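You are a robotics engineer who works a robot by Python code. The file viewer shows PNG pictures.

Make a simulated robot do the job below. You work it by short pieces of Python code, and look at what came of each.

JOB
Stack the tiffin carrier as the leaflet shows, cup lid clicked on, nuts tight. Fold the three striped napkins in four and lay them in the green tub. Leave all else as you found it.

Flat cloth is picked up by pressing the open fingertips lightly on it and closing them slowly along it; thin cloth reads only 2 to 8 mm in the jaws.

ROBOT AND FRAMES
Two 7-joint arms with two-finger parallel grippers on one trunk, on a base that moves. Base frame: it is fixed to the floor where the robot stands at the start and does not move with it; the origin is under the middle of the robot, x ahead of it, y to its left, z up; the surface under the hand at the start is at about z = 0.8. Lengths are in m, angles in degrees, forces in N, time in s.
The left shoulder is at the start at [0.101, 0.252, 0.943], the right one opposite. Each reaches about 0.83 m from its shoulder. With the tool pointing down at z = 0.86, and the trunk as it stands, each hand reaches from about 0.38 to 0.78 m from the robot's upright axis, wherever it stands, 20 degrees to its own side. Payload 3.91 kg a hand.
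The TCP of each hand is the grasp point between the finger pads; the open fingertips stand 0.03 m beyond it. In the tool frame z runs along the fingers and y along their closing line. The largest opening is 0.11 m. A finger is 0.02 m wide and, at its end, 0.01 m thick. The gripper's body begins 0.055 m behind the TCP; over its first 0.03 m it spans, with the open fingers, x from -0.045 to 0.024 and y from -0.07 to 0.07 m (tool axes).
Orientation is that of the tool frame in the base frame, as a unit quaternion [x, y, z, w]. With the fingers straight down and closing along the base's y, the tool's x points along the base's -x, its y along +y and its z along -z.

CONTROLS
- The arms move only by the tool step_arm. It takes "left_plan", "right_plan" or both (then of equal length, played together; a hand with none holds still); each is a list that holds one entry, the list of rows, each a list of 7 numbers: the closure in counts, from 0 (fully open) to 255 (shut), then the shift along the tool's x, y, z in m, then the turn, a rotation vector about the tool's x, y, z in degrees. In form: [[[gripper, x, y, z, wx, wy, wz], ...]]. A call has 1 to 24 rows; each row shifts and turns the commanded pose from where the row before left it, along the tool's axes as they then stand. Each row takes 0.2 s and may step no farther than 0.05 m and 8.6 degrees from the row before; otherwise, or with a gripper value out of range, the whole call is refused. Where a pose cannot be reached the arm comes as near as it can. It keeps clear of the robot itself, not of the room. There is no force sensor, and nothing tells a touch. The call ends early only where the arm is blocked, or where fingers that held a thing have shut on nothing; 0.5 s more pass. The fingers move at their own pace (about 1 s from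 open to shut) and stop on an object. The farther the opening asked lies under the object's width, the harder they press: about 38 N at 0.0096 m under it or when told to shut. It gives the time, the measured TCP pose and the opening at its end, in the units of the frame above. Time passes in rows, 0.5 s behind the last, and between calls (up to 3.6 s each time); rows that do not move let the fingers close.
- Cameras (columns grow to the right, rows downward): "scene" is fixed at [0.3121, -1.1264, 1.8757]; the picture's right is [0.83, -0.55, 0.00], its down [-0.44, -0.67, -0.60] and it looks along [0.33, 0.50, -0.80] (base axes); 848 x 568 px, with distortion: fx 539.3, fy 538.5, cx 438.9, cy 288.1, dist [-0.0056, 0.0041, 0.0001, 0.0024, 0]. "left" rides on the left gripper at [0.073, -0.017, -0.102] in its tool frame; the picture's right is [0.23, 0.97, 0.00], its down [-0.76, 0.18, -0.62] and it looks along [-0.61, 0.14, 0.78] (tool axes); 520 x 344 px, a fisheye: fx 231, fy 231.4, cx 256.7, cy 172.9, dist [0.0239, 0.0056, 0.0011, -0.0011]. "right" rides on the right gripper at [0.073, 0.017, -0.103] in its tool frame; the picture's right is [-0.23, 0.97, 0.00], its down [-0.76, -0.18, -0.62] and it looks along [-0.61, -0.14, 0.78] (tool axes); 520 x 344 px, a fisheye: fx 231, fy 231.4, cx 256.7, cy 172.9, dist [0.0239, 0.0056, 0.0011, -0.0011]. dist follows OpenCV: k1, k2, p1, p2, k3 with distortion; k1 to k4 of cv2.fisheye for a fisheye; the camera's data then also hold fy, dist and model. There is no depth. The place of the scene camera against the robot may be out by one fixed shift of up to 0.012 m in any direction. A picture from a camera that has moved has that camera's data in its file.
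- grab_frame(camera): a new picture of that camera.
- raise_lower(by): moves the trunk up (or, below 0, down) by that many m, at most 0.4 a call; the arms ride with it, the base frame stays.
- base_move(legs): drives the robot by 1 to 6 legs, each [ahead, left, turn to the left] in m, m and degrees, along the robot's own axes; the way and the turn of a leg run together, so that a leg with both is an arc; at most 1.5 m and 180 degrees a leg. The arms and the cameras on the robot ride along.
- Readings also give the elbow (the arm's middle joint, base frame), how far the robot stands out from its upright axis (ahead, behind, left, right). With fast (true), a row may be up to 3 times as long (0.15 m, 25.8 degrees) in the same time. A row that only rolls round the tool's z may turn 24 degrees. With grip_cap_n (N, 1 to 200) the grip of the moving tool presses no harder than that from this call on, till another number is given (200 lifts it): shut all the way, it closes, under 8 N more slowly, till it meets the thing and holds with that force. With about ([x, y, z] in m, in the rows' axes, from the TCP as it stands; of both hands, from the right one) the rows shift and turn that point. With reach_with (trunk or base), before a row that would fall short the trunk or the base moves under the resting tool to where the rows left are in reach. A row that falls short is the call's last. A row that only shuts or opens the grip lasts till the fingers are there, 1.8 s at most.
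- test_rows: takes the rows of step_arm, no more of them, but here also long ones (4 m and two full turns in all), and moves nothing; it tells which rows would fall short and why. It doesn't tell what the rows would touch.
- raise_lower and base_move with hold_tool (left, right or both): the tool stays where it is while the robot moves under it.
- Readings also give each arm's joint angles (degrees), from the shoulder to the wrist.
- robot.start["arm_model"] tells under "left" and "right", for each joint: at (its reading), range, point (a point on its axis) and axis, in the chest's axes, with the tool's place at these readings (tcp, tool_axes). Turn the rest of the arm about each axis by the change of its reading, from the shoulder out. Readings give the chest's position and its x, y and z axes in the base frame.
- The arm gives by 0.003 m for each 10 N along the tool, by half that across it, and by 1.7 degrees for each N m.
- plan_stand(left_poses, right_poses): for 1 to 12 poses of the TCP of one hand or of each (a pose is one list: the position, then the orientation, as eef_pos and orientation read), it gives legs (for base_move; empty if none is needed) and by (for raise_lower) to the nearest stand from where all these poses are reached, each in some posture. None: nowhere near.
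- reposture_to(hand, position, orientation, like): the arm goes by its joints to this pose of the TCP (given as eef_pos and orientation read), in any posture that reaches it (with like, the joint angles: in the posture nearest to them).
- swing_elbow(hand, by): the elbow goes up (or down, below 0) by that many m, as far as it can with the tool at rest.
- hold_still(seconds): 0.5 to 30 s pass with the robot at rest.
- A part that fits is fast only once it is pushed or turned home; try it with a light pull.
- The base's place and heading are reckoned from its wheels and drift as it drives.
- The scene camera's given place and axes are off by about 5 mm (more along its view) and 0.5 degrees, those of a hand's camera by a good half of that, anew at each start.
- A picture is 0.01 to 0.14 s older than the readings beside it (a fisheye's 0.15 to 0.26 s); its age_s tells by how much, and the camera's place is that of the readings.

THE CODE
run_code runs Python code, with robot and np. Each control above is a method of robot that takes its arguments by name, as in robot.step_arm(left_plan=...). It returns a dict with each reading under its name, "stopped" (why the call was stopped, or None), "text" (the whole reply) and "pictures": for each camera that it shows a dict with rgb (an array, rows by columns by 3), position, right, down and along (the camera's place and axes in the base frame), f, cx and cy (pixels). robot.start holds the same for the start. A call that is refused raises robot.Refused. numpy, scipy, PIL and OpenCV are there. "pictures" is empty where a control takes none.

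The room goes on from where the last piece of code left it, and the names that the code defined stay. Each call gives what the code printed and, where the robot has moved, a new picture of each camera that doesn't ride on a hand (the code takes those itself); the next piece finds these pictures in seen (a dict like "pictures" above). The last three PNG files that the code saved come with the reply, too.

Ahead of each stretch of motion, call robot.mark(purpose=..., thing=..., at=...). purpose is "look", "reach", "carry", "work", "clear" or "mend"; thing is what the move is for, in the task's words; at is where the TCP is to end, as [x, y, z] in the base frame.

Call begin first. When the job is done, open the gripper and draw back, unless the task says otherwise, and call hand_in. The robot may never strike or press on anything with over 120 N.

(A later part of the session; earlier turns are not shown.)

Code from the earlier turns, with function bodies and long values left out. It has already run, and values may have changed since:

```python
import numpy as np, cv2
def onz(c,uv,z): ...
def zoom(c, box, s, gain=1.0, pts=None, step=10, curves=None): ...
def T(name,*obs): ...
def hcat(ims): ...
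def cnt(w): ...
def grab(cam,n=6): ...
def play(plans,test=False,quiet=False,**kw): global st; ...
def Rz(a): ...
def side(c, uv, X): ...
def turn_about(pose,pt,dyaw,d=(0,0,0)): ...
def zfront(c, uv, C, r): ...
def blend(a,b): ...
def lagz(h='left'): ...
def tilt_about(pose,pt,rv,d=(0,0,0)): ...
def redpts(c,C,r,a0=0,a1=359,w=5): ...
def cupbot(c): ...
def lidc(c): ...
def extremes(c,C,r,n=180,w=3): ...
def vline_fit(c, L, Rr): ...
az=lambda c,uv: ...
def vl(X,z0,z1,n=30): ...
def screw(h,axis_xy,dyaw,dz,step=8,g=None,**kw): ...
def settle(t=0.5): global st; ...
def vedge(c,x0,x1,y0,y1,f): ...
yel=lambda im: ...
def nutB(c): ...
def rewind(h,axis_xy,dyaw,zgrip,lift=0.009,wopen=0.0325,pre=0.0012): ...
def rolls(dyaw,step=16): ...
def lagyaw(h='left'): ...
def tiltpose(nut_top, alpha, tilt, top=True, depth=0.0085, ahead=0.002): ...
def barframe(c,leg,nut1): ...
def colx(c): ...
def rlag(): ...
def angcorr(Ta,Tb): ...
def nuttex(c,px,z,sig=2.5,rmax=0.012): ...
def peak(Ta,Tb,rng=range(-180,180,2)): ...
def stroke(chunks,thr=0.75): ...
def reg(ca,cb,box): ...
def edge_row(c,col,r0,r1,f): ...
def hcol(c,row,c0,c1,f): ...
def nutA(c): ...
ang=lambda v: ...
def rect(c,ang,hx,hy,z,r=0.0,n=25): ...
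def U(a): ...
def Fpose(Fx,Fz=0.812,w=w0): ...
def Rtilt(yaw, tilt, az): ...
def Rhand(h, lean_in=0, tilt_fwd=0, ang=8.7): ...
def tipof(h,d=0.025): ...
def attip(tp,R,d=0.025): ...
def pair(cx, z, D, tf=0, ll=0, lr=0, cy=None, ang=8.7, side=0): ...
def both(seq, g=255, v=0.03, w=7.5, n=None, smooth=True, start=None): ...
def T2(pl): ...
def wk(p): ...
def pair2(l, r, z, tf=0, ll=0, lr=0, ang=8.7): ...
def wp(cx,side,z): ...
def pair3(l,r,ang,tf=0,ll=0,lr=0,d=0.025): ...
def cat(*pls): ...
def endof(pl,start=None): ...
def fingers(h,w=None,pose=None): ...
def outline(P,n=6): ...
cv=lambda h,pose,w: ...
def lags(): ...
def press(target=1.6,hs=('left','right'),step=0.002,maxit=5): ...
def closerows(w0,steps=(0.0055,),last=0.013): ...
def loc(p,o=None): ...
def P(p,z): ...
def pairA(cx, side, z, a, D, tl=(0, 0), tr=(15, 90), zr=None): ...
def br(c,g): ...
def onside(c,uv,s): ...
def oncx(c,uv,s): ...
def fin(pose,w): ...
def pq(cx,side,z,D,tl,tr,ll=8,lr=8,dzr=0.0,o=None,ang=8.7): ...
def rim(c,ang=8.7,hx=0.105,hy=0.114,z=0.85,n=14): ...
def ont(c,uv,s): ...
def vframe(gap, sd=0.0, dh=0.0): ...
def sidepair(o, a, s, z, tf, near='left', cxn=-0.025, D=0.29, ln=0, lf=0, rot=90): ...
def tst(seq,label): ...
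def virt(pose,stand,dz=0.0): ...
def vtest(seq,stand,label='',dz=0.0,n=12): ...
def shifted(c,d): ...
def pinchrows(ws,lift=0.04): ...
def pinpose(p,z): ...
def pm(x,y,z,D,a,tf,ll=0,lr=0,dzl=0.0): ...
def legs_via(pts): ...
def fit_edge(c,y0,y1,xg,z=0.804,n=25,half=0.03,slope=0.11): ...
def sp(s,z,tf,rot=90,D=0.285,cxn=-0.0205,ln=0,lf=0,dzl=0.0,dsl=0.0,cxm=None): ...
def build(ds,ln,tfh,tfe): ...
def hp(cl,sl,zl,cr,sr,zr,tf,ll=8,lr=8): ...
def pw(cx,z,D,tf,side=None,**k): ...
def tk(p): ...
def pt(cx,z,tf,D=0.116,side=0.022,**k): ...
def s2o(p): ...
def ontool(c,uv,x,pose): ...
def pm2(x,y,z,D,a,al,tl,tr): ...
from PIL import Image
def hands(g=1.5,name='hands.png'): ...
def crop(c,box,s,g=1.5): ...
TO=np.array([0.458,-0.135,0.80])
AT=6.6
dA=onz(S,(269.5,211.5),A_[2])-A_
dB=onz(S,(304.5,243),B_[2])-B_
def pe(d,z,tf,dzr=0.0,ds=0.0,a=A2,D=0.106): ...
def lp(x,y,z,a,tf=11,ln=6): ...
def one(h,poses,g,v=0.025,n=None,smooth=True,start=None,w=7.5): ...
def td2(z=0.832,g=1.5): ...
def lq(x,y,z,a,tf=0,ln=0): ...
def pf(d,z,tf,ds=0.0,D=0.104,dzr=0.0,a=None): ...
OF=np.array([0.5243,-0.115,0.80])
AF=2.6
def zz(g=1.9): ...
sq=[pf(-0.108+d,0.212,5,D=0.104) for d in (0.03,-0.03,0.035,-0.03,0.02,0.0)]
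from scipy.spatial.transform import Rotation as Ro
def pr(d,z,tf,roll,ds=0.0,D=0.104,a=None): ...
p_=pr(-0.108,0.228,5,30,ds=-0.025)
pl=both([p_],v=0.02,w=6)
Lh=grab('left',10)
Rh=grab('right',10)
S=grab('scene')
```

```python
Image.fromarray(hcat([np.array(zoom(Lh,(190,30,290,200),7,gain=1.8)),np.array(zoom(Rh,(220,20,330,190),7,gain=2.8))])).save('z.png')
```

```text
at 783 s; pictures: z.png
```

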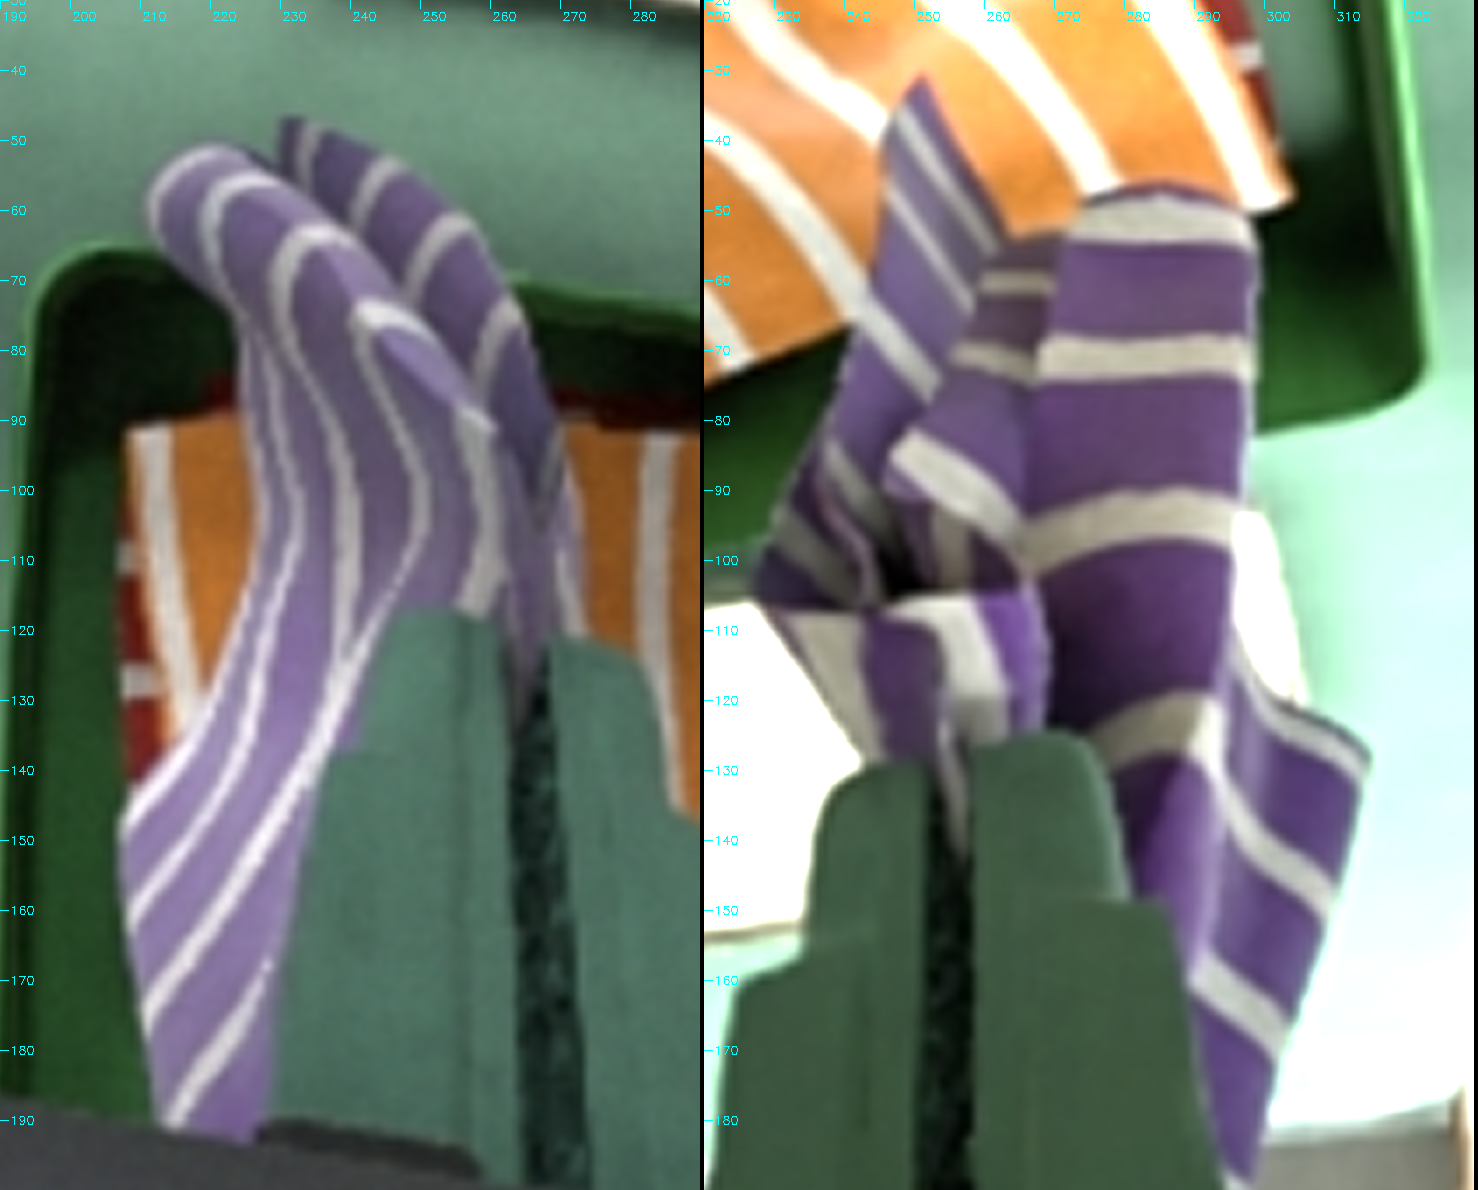

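```python
def pk(cx,side,z,tf,roll,D=0.104,a=None):
    a=AT if a is None else a
    m=TO+cx*U(AT)+side*U(AT+90)+[0,0,z]
    b=pq(0,0,0,D,tf,tf,o=m,ang=a)
    Q=Ro.from_rotvec(np.radians(roll)*U(a))
    return {h:(m+Q.apply(b[h][0]-m),Q*b[h][1]) for h in b}
print([tk(tipof(h)) for h in ('left','right')])
hv=pk(0.084,-0.032,0.212,8,21)
p,R=hv['right']; print('right cam',(p+R.apply([0.073,0.017,-0.103])).round(3),'wrist',(p+R.apply([0,0,-0.22])).round(3))
S=seen['scene']
for px in ((362,251),(380,302)): print('nut',(onz(S,px,1.04)-(dA+dB)/2).round(3))
pl=both([hv],v=0.018)
print(T2(pl))
```

```text
[array([-0.0369,  0.0402,  0.2545]), array([-0.0451, -0.0499,  0.2023])]
right cam [ 0.532 -0.333  1.067] wrist [ 0.531 -0.326  1.205]
nut [ 0.604 -0.467  1.04 ]
nut [ 0.571 -0.599  1.04 ]
10 rows: left hand would fall short: row 5, 6, 7, 8, 9, 10 (row 5: the arm would meet the robot's body; short by 0.007 m and 1.0 degrees; no clear posture reaches the last pose from here; it does with the base 0.1 m ahead and 0.0 to the left; it does with the tool turned by [3.0, -29.0, -7.0] degrees about the base axes; with reach_with the robot looks for a place from which the rows are in reach)
False
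at 783 s; pictures: scene
```

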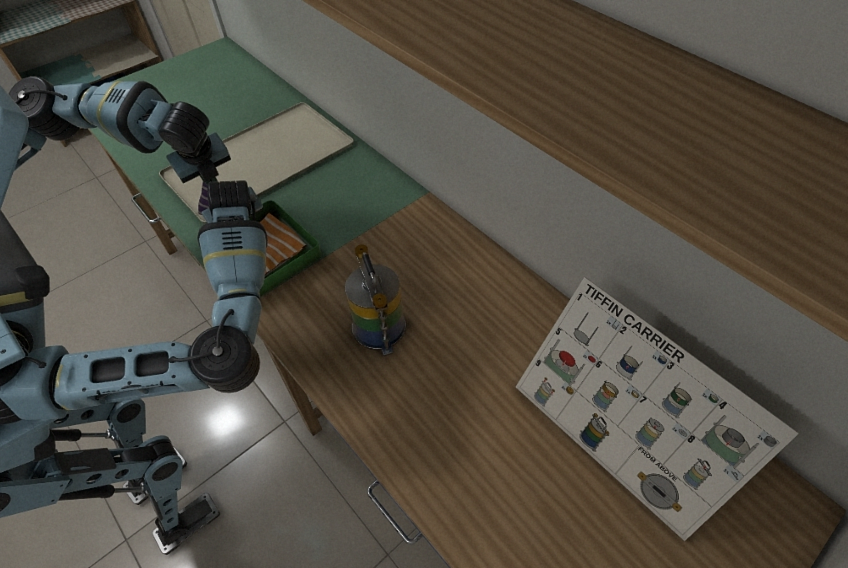

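```python
for tf_,roll_ in ((18,21),(26,21),(26,17),(34,21)):
    hv=pk(0.080,-0.032,0.212,tf_,roll_)
    pl=both([hv],v=0.018)
    print(tf_,roll_,T2(pl))
```

```text
9 rows: left hand would fall short: row 7 (row 7: the arm would meet the robot's body; short by 0.005 m and 1.0 degrees; no clear posture reaches the last pose from here; it does with the base 0.1 m ahead and 0.0 to the left; it does with the tool turned by [1.0, -15.0, -3.0] degrees about the base axes; with reach_with the robot looks for a place from which the rows are in reach)
18 21 False
9 rows: every row is in reach
26 21 True
9 rows: every row is in reach
26 17 True
9 rows: every row is in reach
34 21 True
at 783 s; pictures: scene
```

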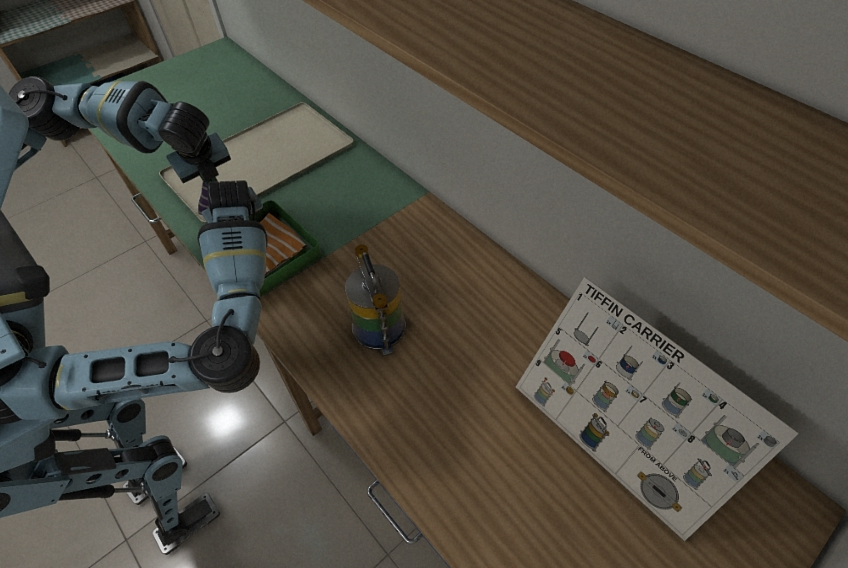

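```python
hv=pk(0.074,-0.032,0.208,26,21)
pl=both([hv],v=0.018)
robot.mark(purpose='mend',thing='purple striped napkin',at=[float(x) for x in hv['right'][0]])
play(pl); settle(1.0)
Lh=grab('left',10);Rh=grab('right',10);S=grab('scene')
Image.fromarray(hcat([np.array(zoom(Lh,(150,20,300,200),5,gain=1.8)),np.array(zoom(Rh,(220,10,380,190),5,gain=2.3))])).save('z.png')
Image.fromarray(np.array(zoom(S,(220,150,350,300),6,gain=2.3))).save('s.png')
```

```text
left [ 0.5201 -0.116   1.0497] yaw -87.0 z [ 0.411  0.238 -0.88 ] w 0.0027 | lag mm [0.7 0.  1. ] deg [ 0.1 -0.1 -0. ] | q [136.1, -5.3, -103.7, 52.9, 85.2, -83.5, -39.8] elb [0.2168, 0.0501, 1.2108]
right [ 0.531  -0.2183  1.0093] yaw 100.5 z [ 0.38   0.492 -0.783] w 0.0023 | lag mm [-0.3  0.6  0.4] deg [-0.2 -0.  -0. ] | q [112.8, 33.4, -74.4, 85.2, 80.2, -63.8, -35.0] elb [0.2739, -0.551, 1.097]
at 787 s; pictures: scene, z.png, s.png
```

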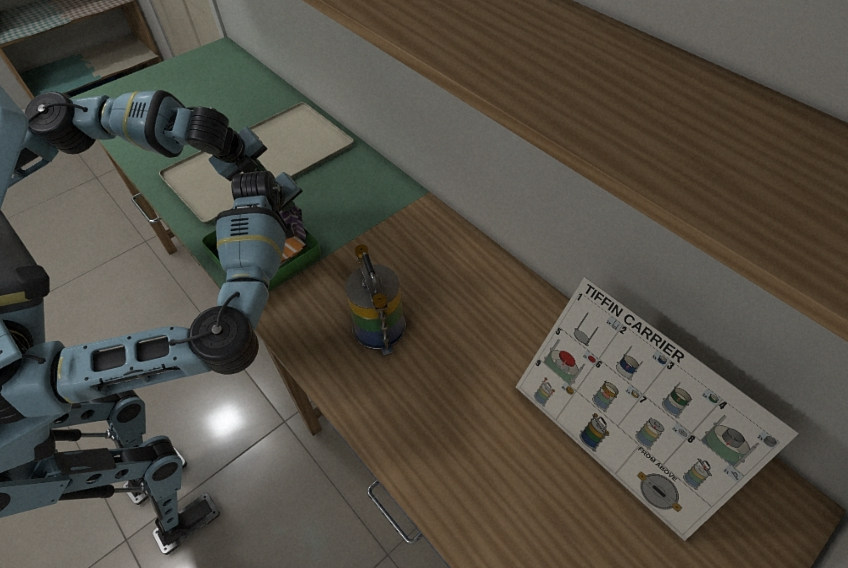

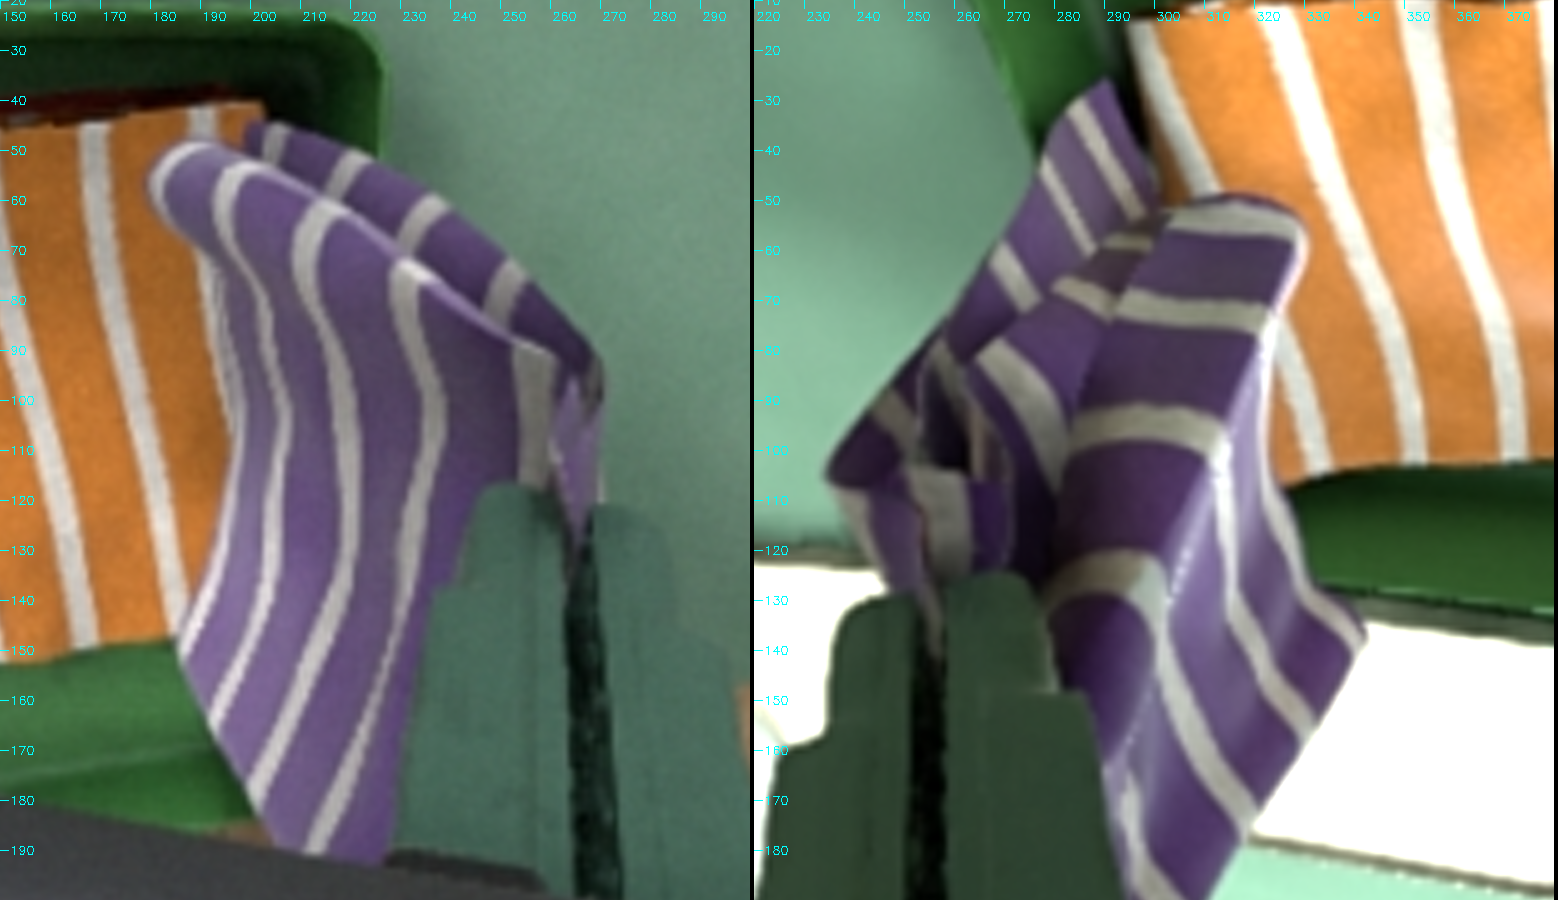

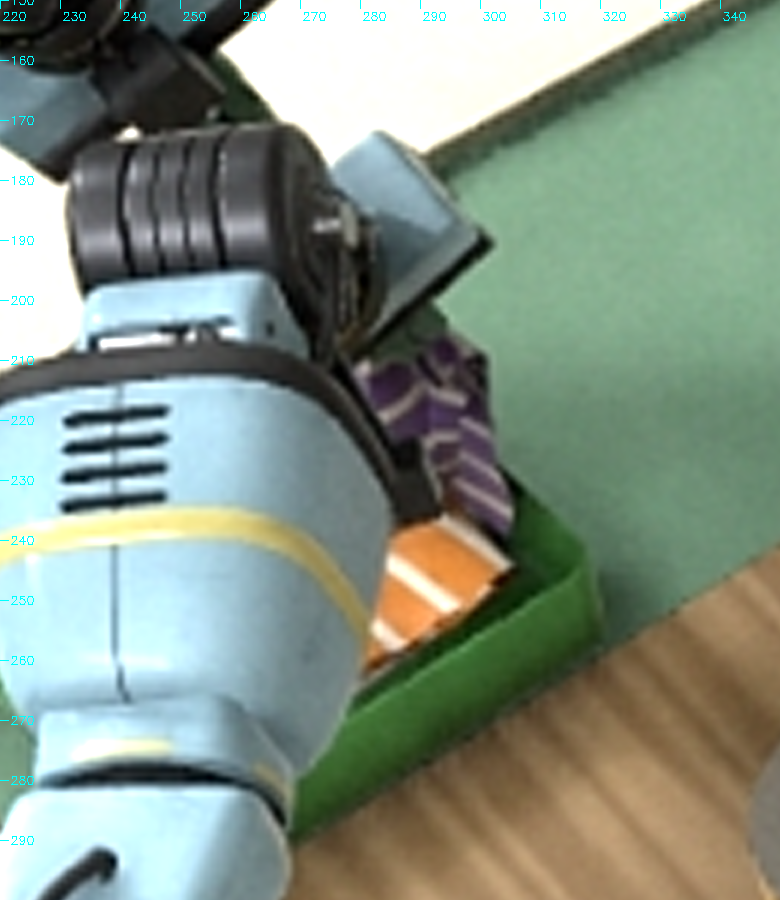

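```python
S2=dict(S); S2['position']=np.array(S['position'])-dB
print(tk(T('L2 corner',(S2,(304.5,239.5)),(Rh,(290.5,26)))))
print(tk(T('upper crease bottom',(Lh,(181,54)),(Rh,(342,137)))))
print(tk(T('L4 ridge',(Lh,(185.5,151)),(Rh,(330,57)))))
print(tk(T('L4 valley',(Lh,(197,103)),(Rh,(321,103)))))
for z in (0.86,0.87,0.88): print(z,'L4 corner',tk(onz(Rh,(304,51),z)),'lower crease',tk(onz(Lh,(199,45),z+0.045)))
print([tk(tipof(h)) for h in ('left','right')])
```

```text
L2 corner [ 0.5511 -0.2037  0.8651] [array([-0.1,  0.2]), array([-0.4,  0.3])]
[ 0.0846 -0.079   0.0651]
upper crease bottom [ 0.4954 -0.0612  0.8913] [array([-0.9, -0. ]), array([-0.7, -0. ])]
[0.0456 0.069  0.0913]
L4 ridge [ 0.5147 -0.1788  0.8758] [array([-0.1,  0. ]), array([-0.2,  0. ])]
[ 0.0513 -0.05    0.0758]
L4 valley [ 0.523  -0.1156  0.8831] [array([0.3, 0. ]), array([ 0.3, -0. ])]
[0.0668 0.0118 0.0831]
0.86 L4 corner [ 0.0802 -0.0443  0.06  ] lower crease [0.0628 0.078  0.105 ]
0.87 L4 corner [ 0.0765 -0.0525  0.07  ] lower crease [0.0604 0.0774 0.115 ]
0.88 L4 corner [ 0.0728 -0.0608  0.08  ] lower crease [0.0581 0.0768 0.125 ]
[array([0.0746, 0.0165, 0.2277]), array([ 0.0738, -0.0804,  0.1899])]
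at 787 s; pictures: none, as the robot has not moved
```

```python
def p2(l,r,tf):
    l=np.array(l);r=np.array(r); m=(l+r)/2; d=l-r; D=np.linalg.norm(d)
    roll=np.degrees(np.arcsin(d[2]/D)); yaw=-np.degrees(np.arctan2(d[0],d[1]))
    return pk(m[0],m[1],m[2],tf,roll,D=min(D,0.1045),a=AT+yaw)
W=[p2((0.086,0.005,0.191),(0.081,-0.091,0.152),27),
   p2((0.097,0.036,0.176),(0.075,-0.064,0.152),29),
   p2((0.065,0.050,0.173),(0.050,-0.050,0.147),31),
   p2((0.035,0.056,0.156),(0.025,-0.045,0.127),33),
   p2((0.0,0.058,0.122),(0.0,-0.044,0.102),35),
   p2((-0.035,0.058,0.087),(-0.025,-0.045,0.077),35),
   p2((-0.064,0.057,0.054),(-0.046,-0.045,0.053),35)]
print(T2(both(W,v=0.015)))
pl=both(W[:2],v=0.012)
play(pl); settle(0.5)
Lh=grab('left',10);Rh=grab('right',10);S=grab('scene')
def zz2():
    Image.fromarray(hcat([np.array(zoom(Lh,(150,20,320,200),5,gain=1.8)),np.array(zoom(Rh,(200,10,370,190),5,gain=2.3))])).save('z.png')
    Image.fromarray(np.array(zoom(S,(220,170,340,300),7,gain=2.3))).save('s.png')
zz2()
```

```text
22 rows: every row is in reach
True
left [ 0.5397 -0.0883  0.9985] yaw -99.7 z [ 0.484  0.012 -0.875] w 0.0027 | lag mm [1.6 0.4 0.7] deg [-0.1 -0.  -0. ] | q [130.9, 6.2, -103.5, 63.7, 83.1, -66.9, -47.6] elb [0.22, 0.118, 1.183]
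right [ 0.5261 -0.1964  0.9728] yaw 88.5 z [ 0.512  0.28  -0.812] w 0.0023 | lag mm [-1.   0.3  0.4] deg [-0.3 -0.1  0.1] | q [112.9, 27.9, -80.5, 88.4, 62.0, -69.1, -12.7] elb [0.284, -0.52, 1.094]
at 790 s; pictures: scene, z.png, s.png
```

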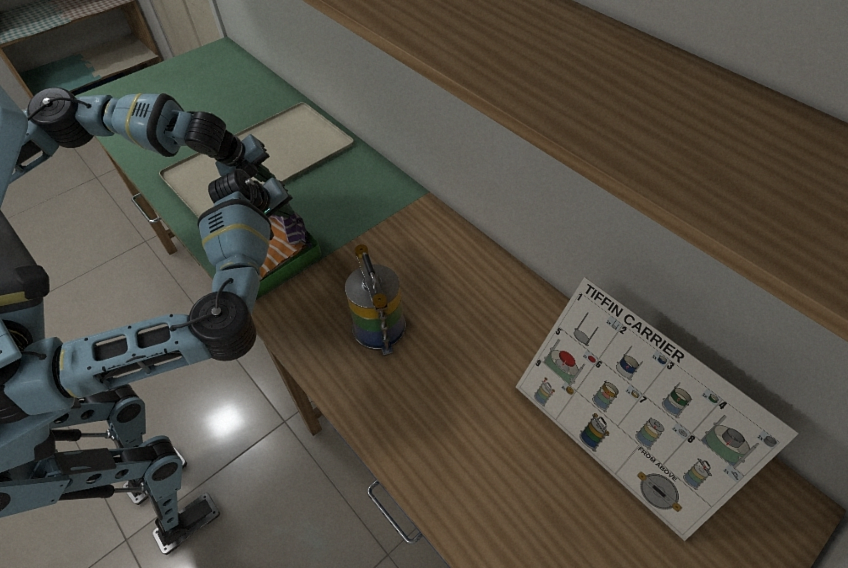

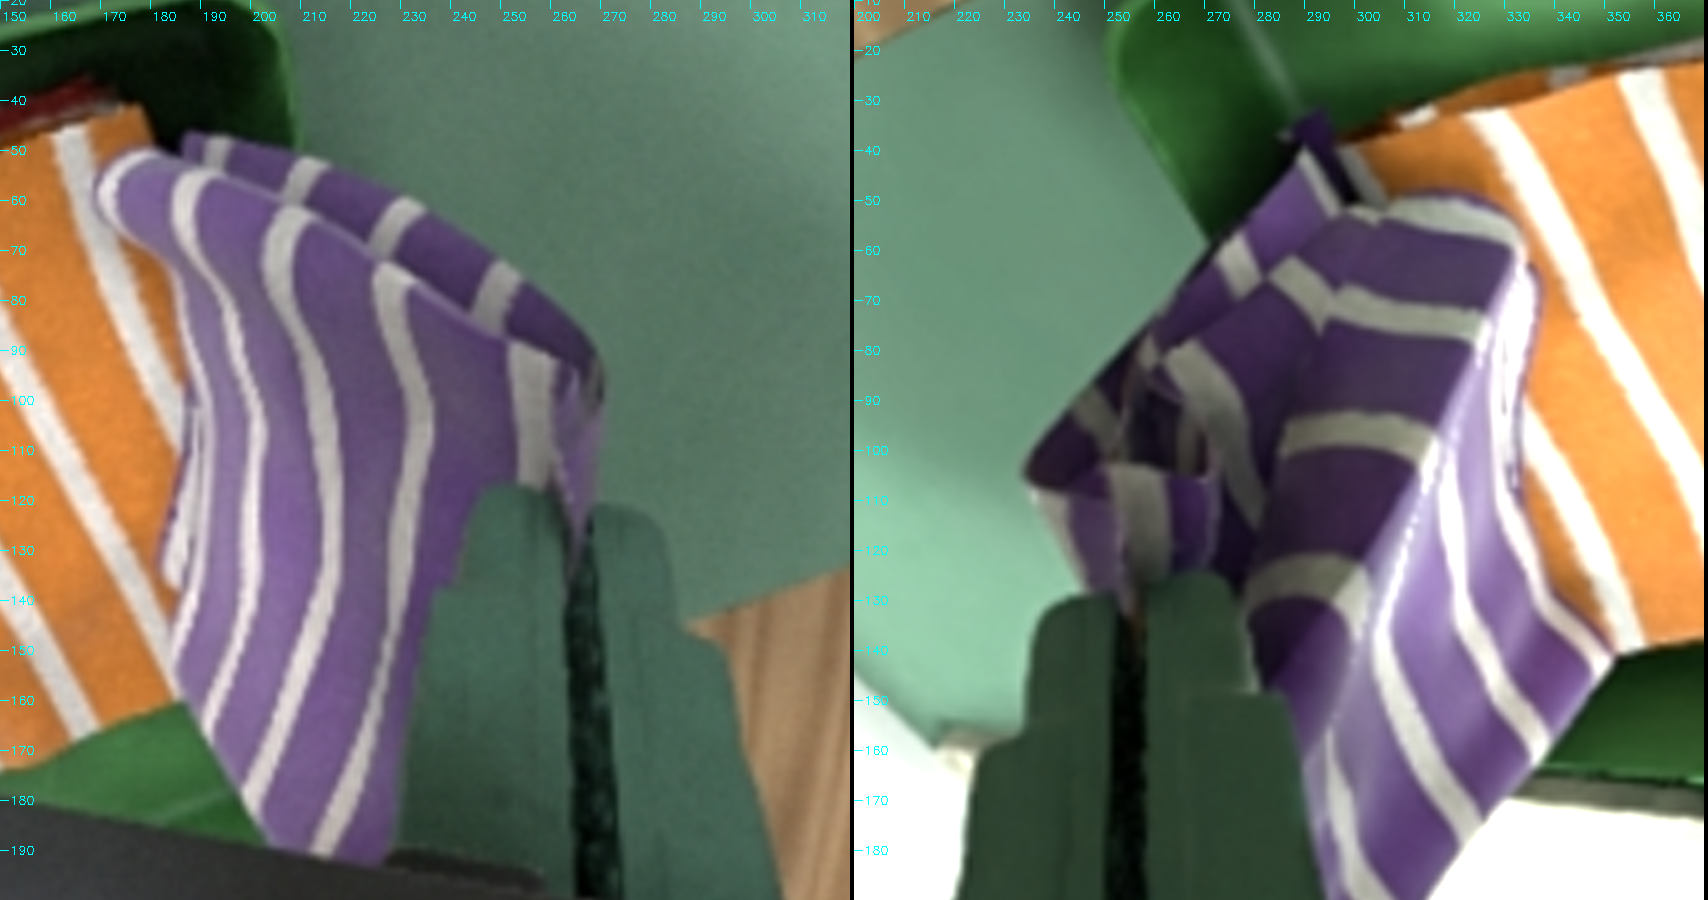

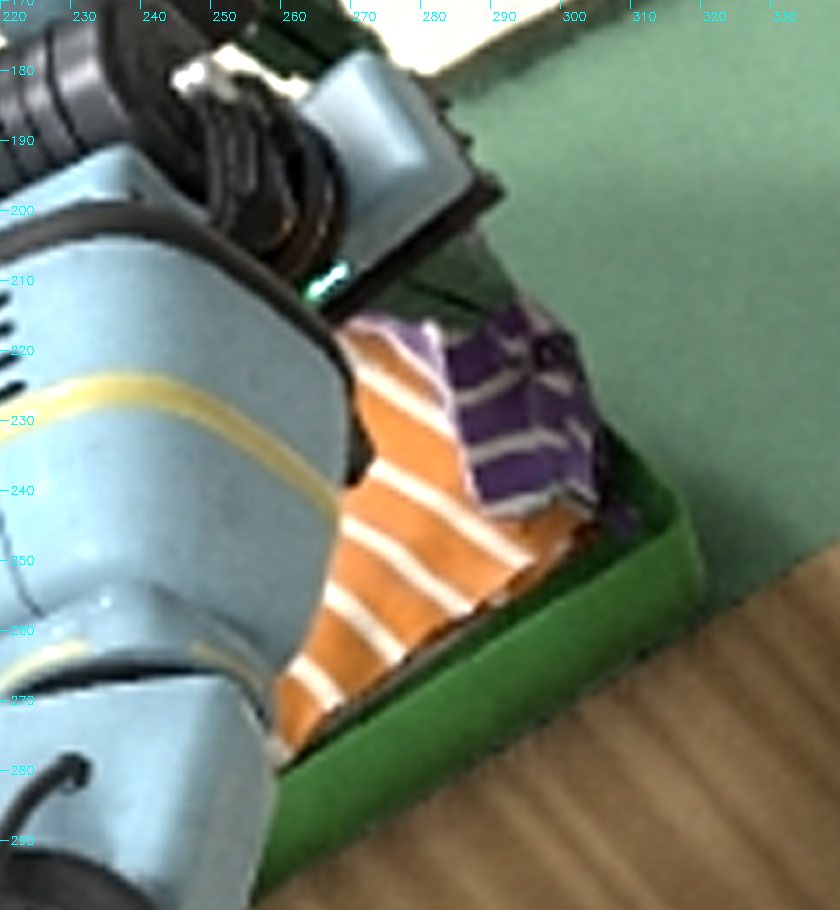

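```python
S2=dict(S); S2['position']=np.array(S['position'])-dB
print(tk(T('upper crease bottom',(Lh,(169.5,57)),(Rh,(352,142)))))
print(tk(T('L4 ridge',(S2,(288.5,243)),(Rh,(333,58)))), tk(T('L4 ridge',(Lh,(184,157)),(Rh,(333,58)))))
print(tk(T('L4 corner',(S2,(298,241.5)),(Rh,(305,51)))))
print(tk(T('L3 edge s2',(S2,(304.5,242)),(Rh,(298,51.5)))))
print(tk(T('L2 corner',(S2,(309.5,247)),(Rh,(294,32)))))
print(tk(T('orange corner',(S2,(305,243.5)),(Rh,(296,39)))))
print(tk(T('valley',(Lh,(188,103)),(Rh,(333,105)))))
```

```text
upper crease bottom [ 0.5187 -0.0527  0.8395] [array([-1.9,  0.1]), array([-1.5, -0.1])]
[0.0697 0.0748 0.0395]
L4 ridge [ 0.5132 -0.1893  0.8621] [array([-0.1,  0.1]), array([-0.3,  0.2])]
L4 ridge [ 0.5204 -0.176   0.841 ] [array([-0.6,  0. ]), array([-0.8,  0. ])]
[ 0.0486 -0.0603  0.0621] [ 0.0572 -0.0479  0.041 ]
L4 corner [ 0.5357 -0.1956  0.8594] [array([-0.1,  0.2]), array([-0.4,  0.5])]
[ 0.0703 -0.0692  0.0594]
L3 edge s2 [ 0.5552 -0.1798  0.8315] [array([-0.,  0.]), array([-0.,  0.])]
[ 0.0914 -0.0557  0.0315]
L2 corner [ 0.5593 -0.1946  0.8205] [array([-0.3,  0.7]), array([-1.5,  1.5])]
[ 0.0938 -0.0708  0.0205]
orange corner [ 0.5499 -0.1973  0.842 ] [array([-0.3,  0.9]), array([-1.8,  2. ])]
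[ 0.0841 -0.0725  0.042 ]
valley [ 0.5353 -0.1097  0.8336] [array([-1.2, -0. ]), array([-1.2,  0.1])]
[0.0797 0.0163 0.0336]
at 790 s; pictures: none, as the robot has not moved
```

```python
W[2]=p2((0.066,0.050,0.167),(0.050,-0.050,0.141),31)
W[3]=p2((0.036,0.057,0.151),(0.024,-0.044,0.123),33)
W[4]=p2((0.002,0.059,0.120),(-0.002,-0.043,0.099),35)
pl=both(W[2:5],v=0.014)
play(pl); settle(0.5)
Lh=grab('left',10);Rh=grab('right',10);S=grab('scene')
zz2()
```

```text
left [ 0.4405 -0.0772  0.9412] yaw -90.1 z [ 0.564  0.074 -0.822] w 0.0027 | lag mm [1.4 0.7 0.6] deg [0.2 0.  0.2] | q [132.4, 16.3, -110.5, 98.0, 64.8, -68.3, -8.9] elb [0.205, 0.1749, 1.186]
right [ 0.4468 -0.1871  0.9184] yaw 99.2 z [ 0.542  0.339 -0.769] w 0.0023 | lag mm [-0.6 -0.6  0.2] deg [-0.3  0.1  0.1] | q [107.5, 33.5, -85.8, 108.1, 48.6, -66.4, -5.1] elb [0.2698, -0.551, 1.064]
at 793 s; pictures: scene, z.png, s.png
```

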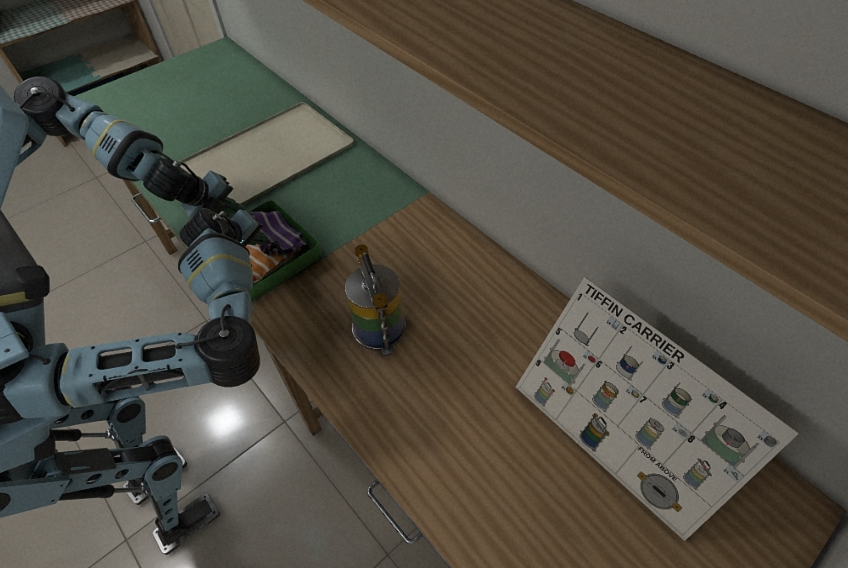

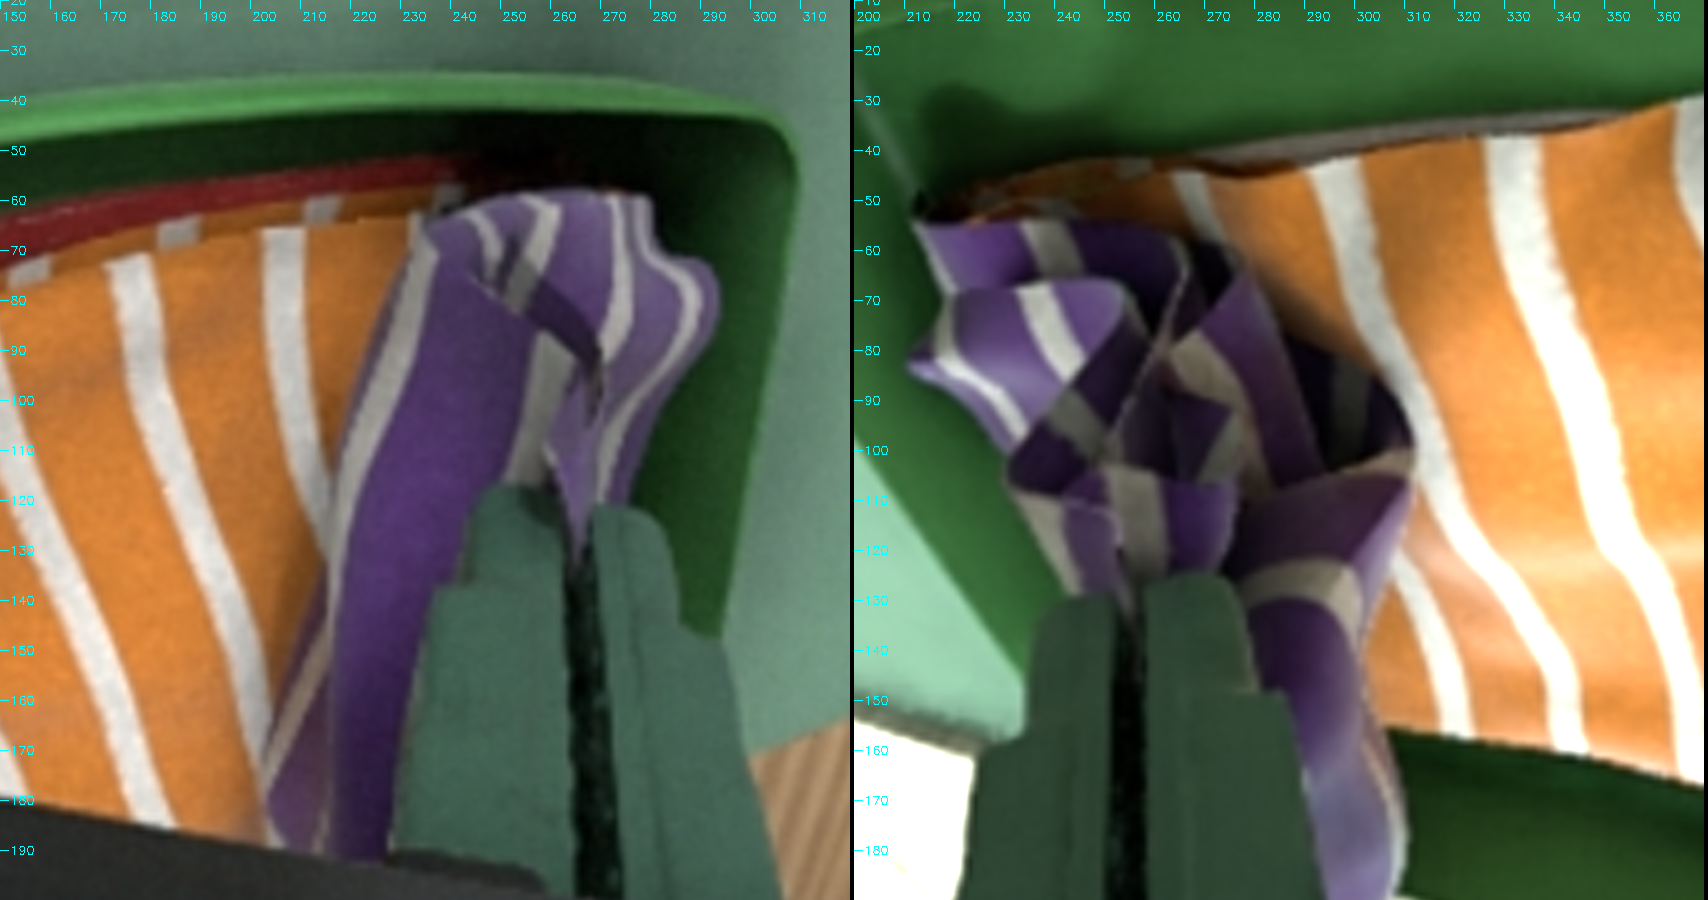

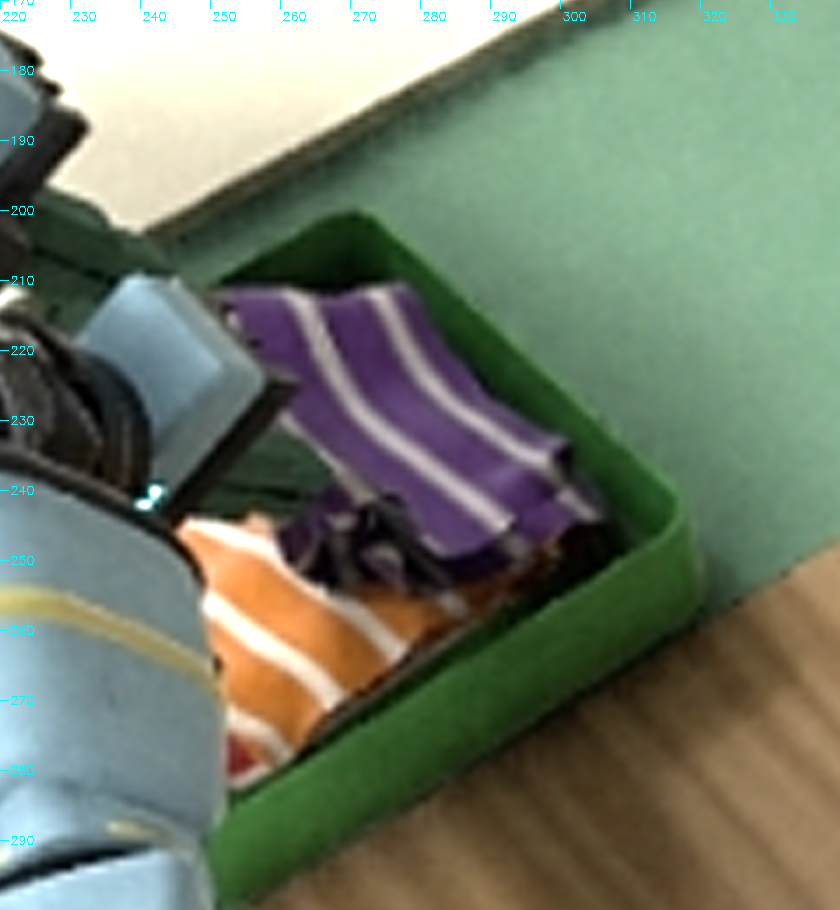

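```python
W[5]=p2((-0.033,0.058,0.086),(-0.026,-0.045,0.075),35)
W[6]=p2((-0.058,0.056,0.051),(-0.047,-0.047,0.050),35)
pl=both(W[5:7],v=0.014)
play(pl)
Lh=grab('left',10);Rh=grab('right',10);S=grab('scene')
Image.fromarray(hcat([np.array(zoom(Lh,(190,50,400,220),4,gain=1.8)),np.array(zoom(Rh,(120,30,330,200),4,gain=2.3))])).save('z.png')
Image.fromarray(np.array(zoom(S,(220,190,330,300),9,gain=2.3))).save('s.png')
```

```text
left [ 0.3804 -0.0854  0.8719] yaw -82.0 z [ 0.585  0.    -0.811] w 0.0027 | lag mm [1.  0.6 0.6] deg [ 0.3 -0.1 -0.1] | q [124.5, 19.5, -112.8, 110.9, 49.3, -68.9, 17.4] elb [0.205, 0.194, 1.1389]
right [ 0.4036 -0.194   0.8705] yaw 107.5 z [ 0.521  0.268 -0.81 ] w 0.0023 | lag mm [-0.1 -0.2  0.3] deg [-0.1 -0.   0.2] | q [106.6, 33.3, -92.8, 113.7, 44.0, -70.0, -9.3] elb [0.269, -0.55, 1.055]
at 795 s; pictures: scene, z.png, s.png
```

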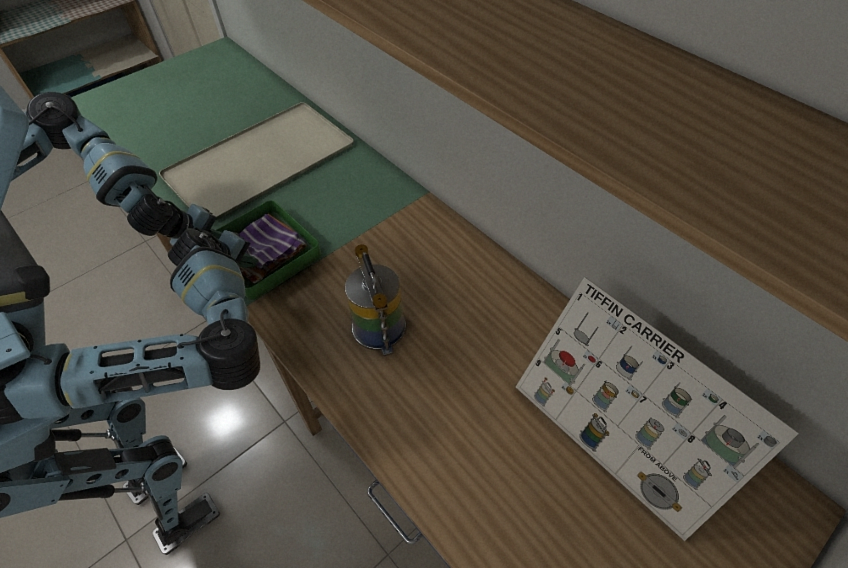

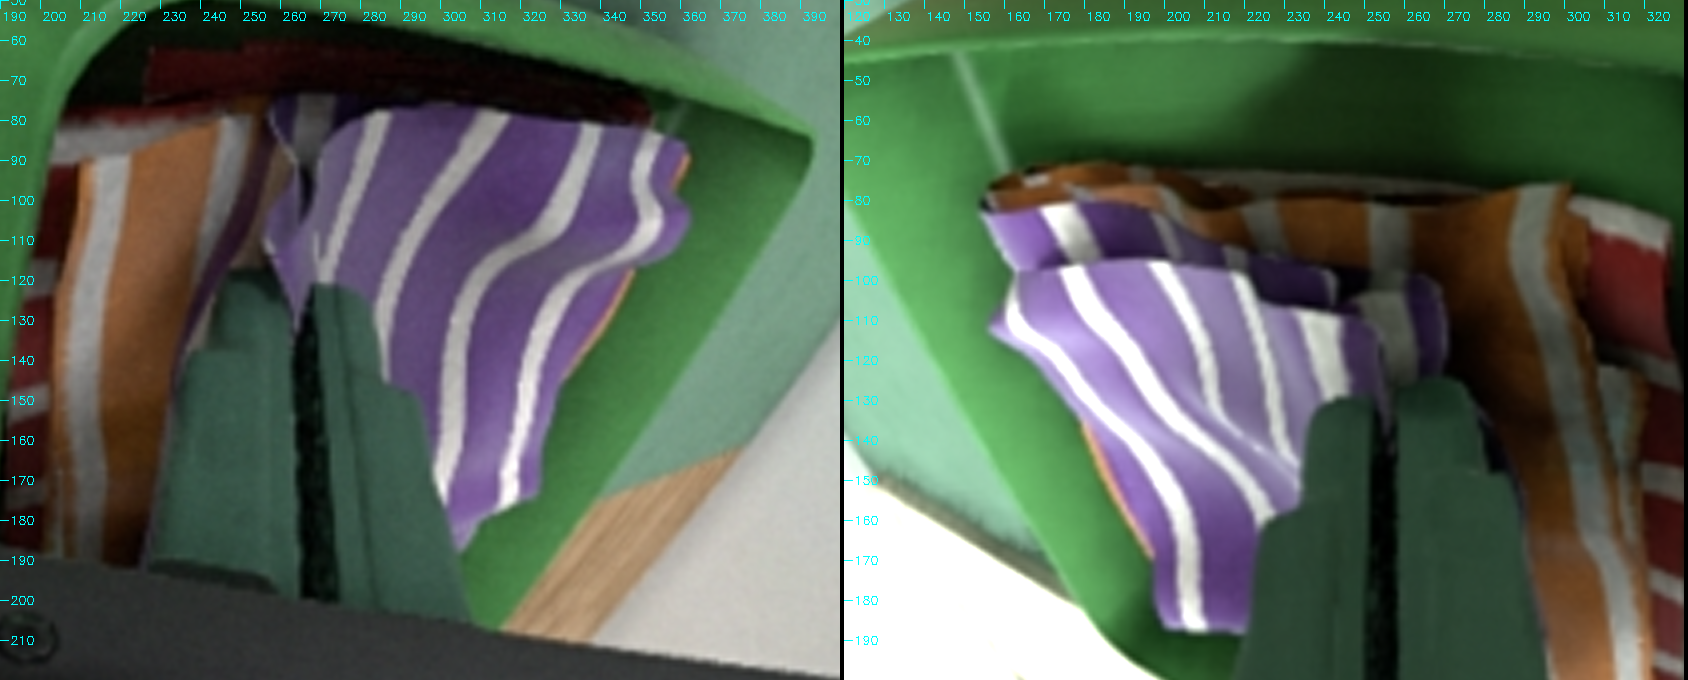

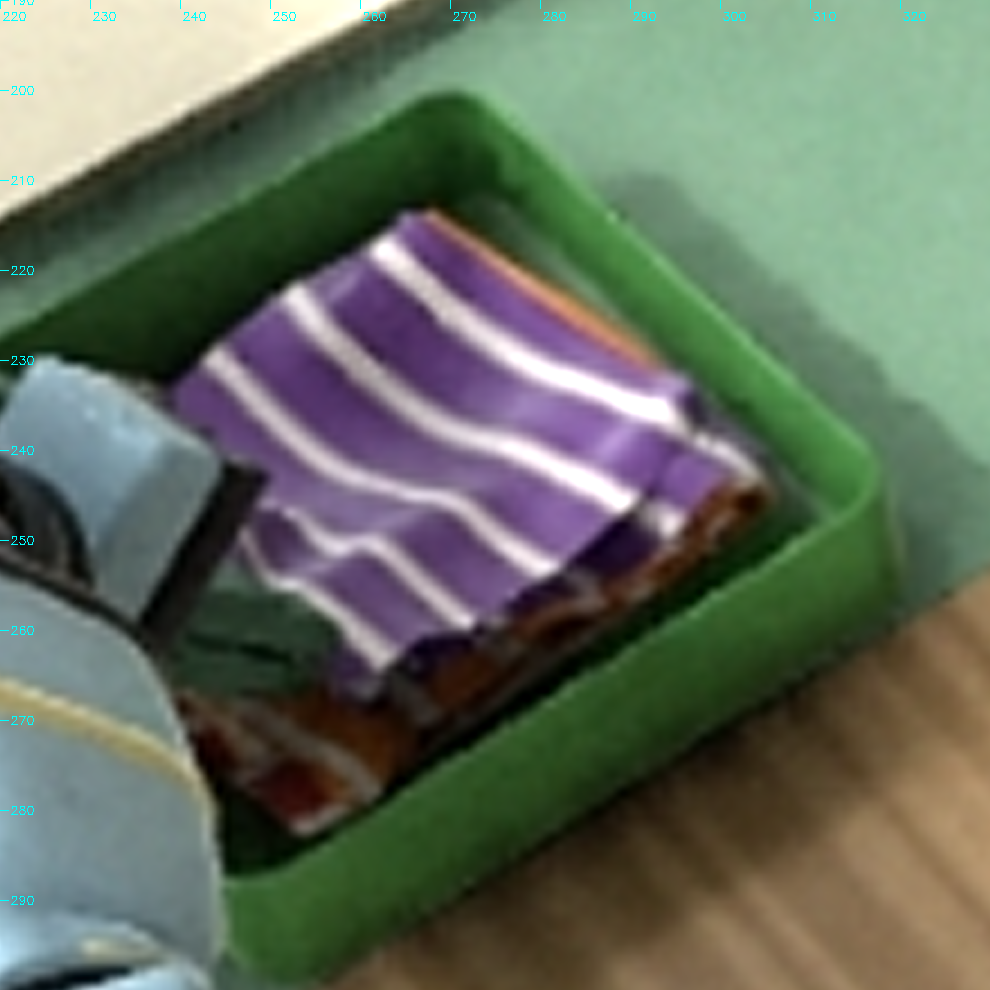

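```python
p0=W[6]
pl2=both([p0],smooth=False,n=3,g=cnt(0.018))
sq=[p2((-0.076,0.057,0.082),(-0.067,-0.048,0.081),35),
    pk(-0.065,0.004,0.135,29,0,D=0.125,a=AT+2),pk(0.0,0.0,0.185,18,0,D=0.17,a=AT)]
pl3=both(sq,v=0.022,start=p0,g=cnt(0.018))
plA={h:list(pl2[h])+list(pl3[h]) for h in pl2}
print(len(plA['left']),T2(plA))
robot.mark(purpose='clear',thing='purple striped napkin',at=[float(x) for x in sq[-1]['right'][0]])
play(plA); settle(0.6)
Lh=grab('left',10);Rh=grab('right',10);S=grab('scene');hands(1.7)
Image.fromarray(np.array(zoom(S,(220,190,330,300),9,gain=2.3))).save('s.png')
td2(0.833,1.7)
```

```text
14 rows: every row is in reach
14 True
left [ 0.4402 -0.0481  1.0093] yaw -86.0 z [ 0.325 -0.102 -0.94 ] w 0.0175 | lag mm [-0.  -0.1  0.8] deg [ 0.1 -0.3 -0.1] | q [134.2, 23.5, -100.4, 89.6, 91.5, -71.0, -25.5] elb [0.186, 0.2129, 1.1999]
right [ 0.4596 -0.224   1.0093] yaw 99.1 z [ 0.29   0.174 -0.941] w 0.0182 | lag mm [-1.  -0.2  0.8] deg [ 0.  -0.1  0. ] | q [120.1, 30.3, -80.6, 93.9, 79.6, -85.1, -27.1] elb [0.2801, -0.5341, 1.1329]
at 799 s; pictures: scene, hands.png, s.png, td.png
```

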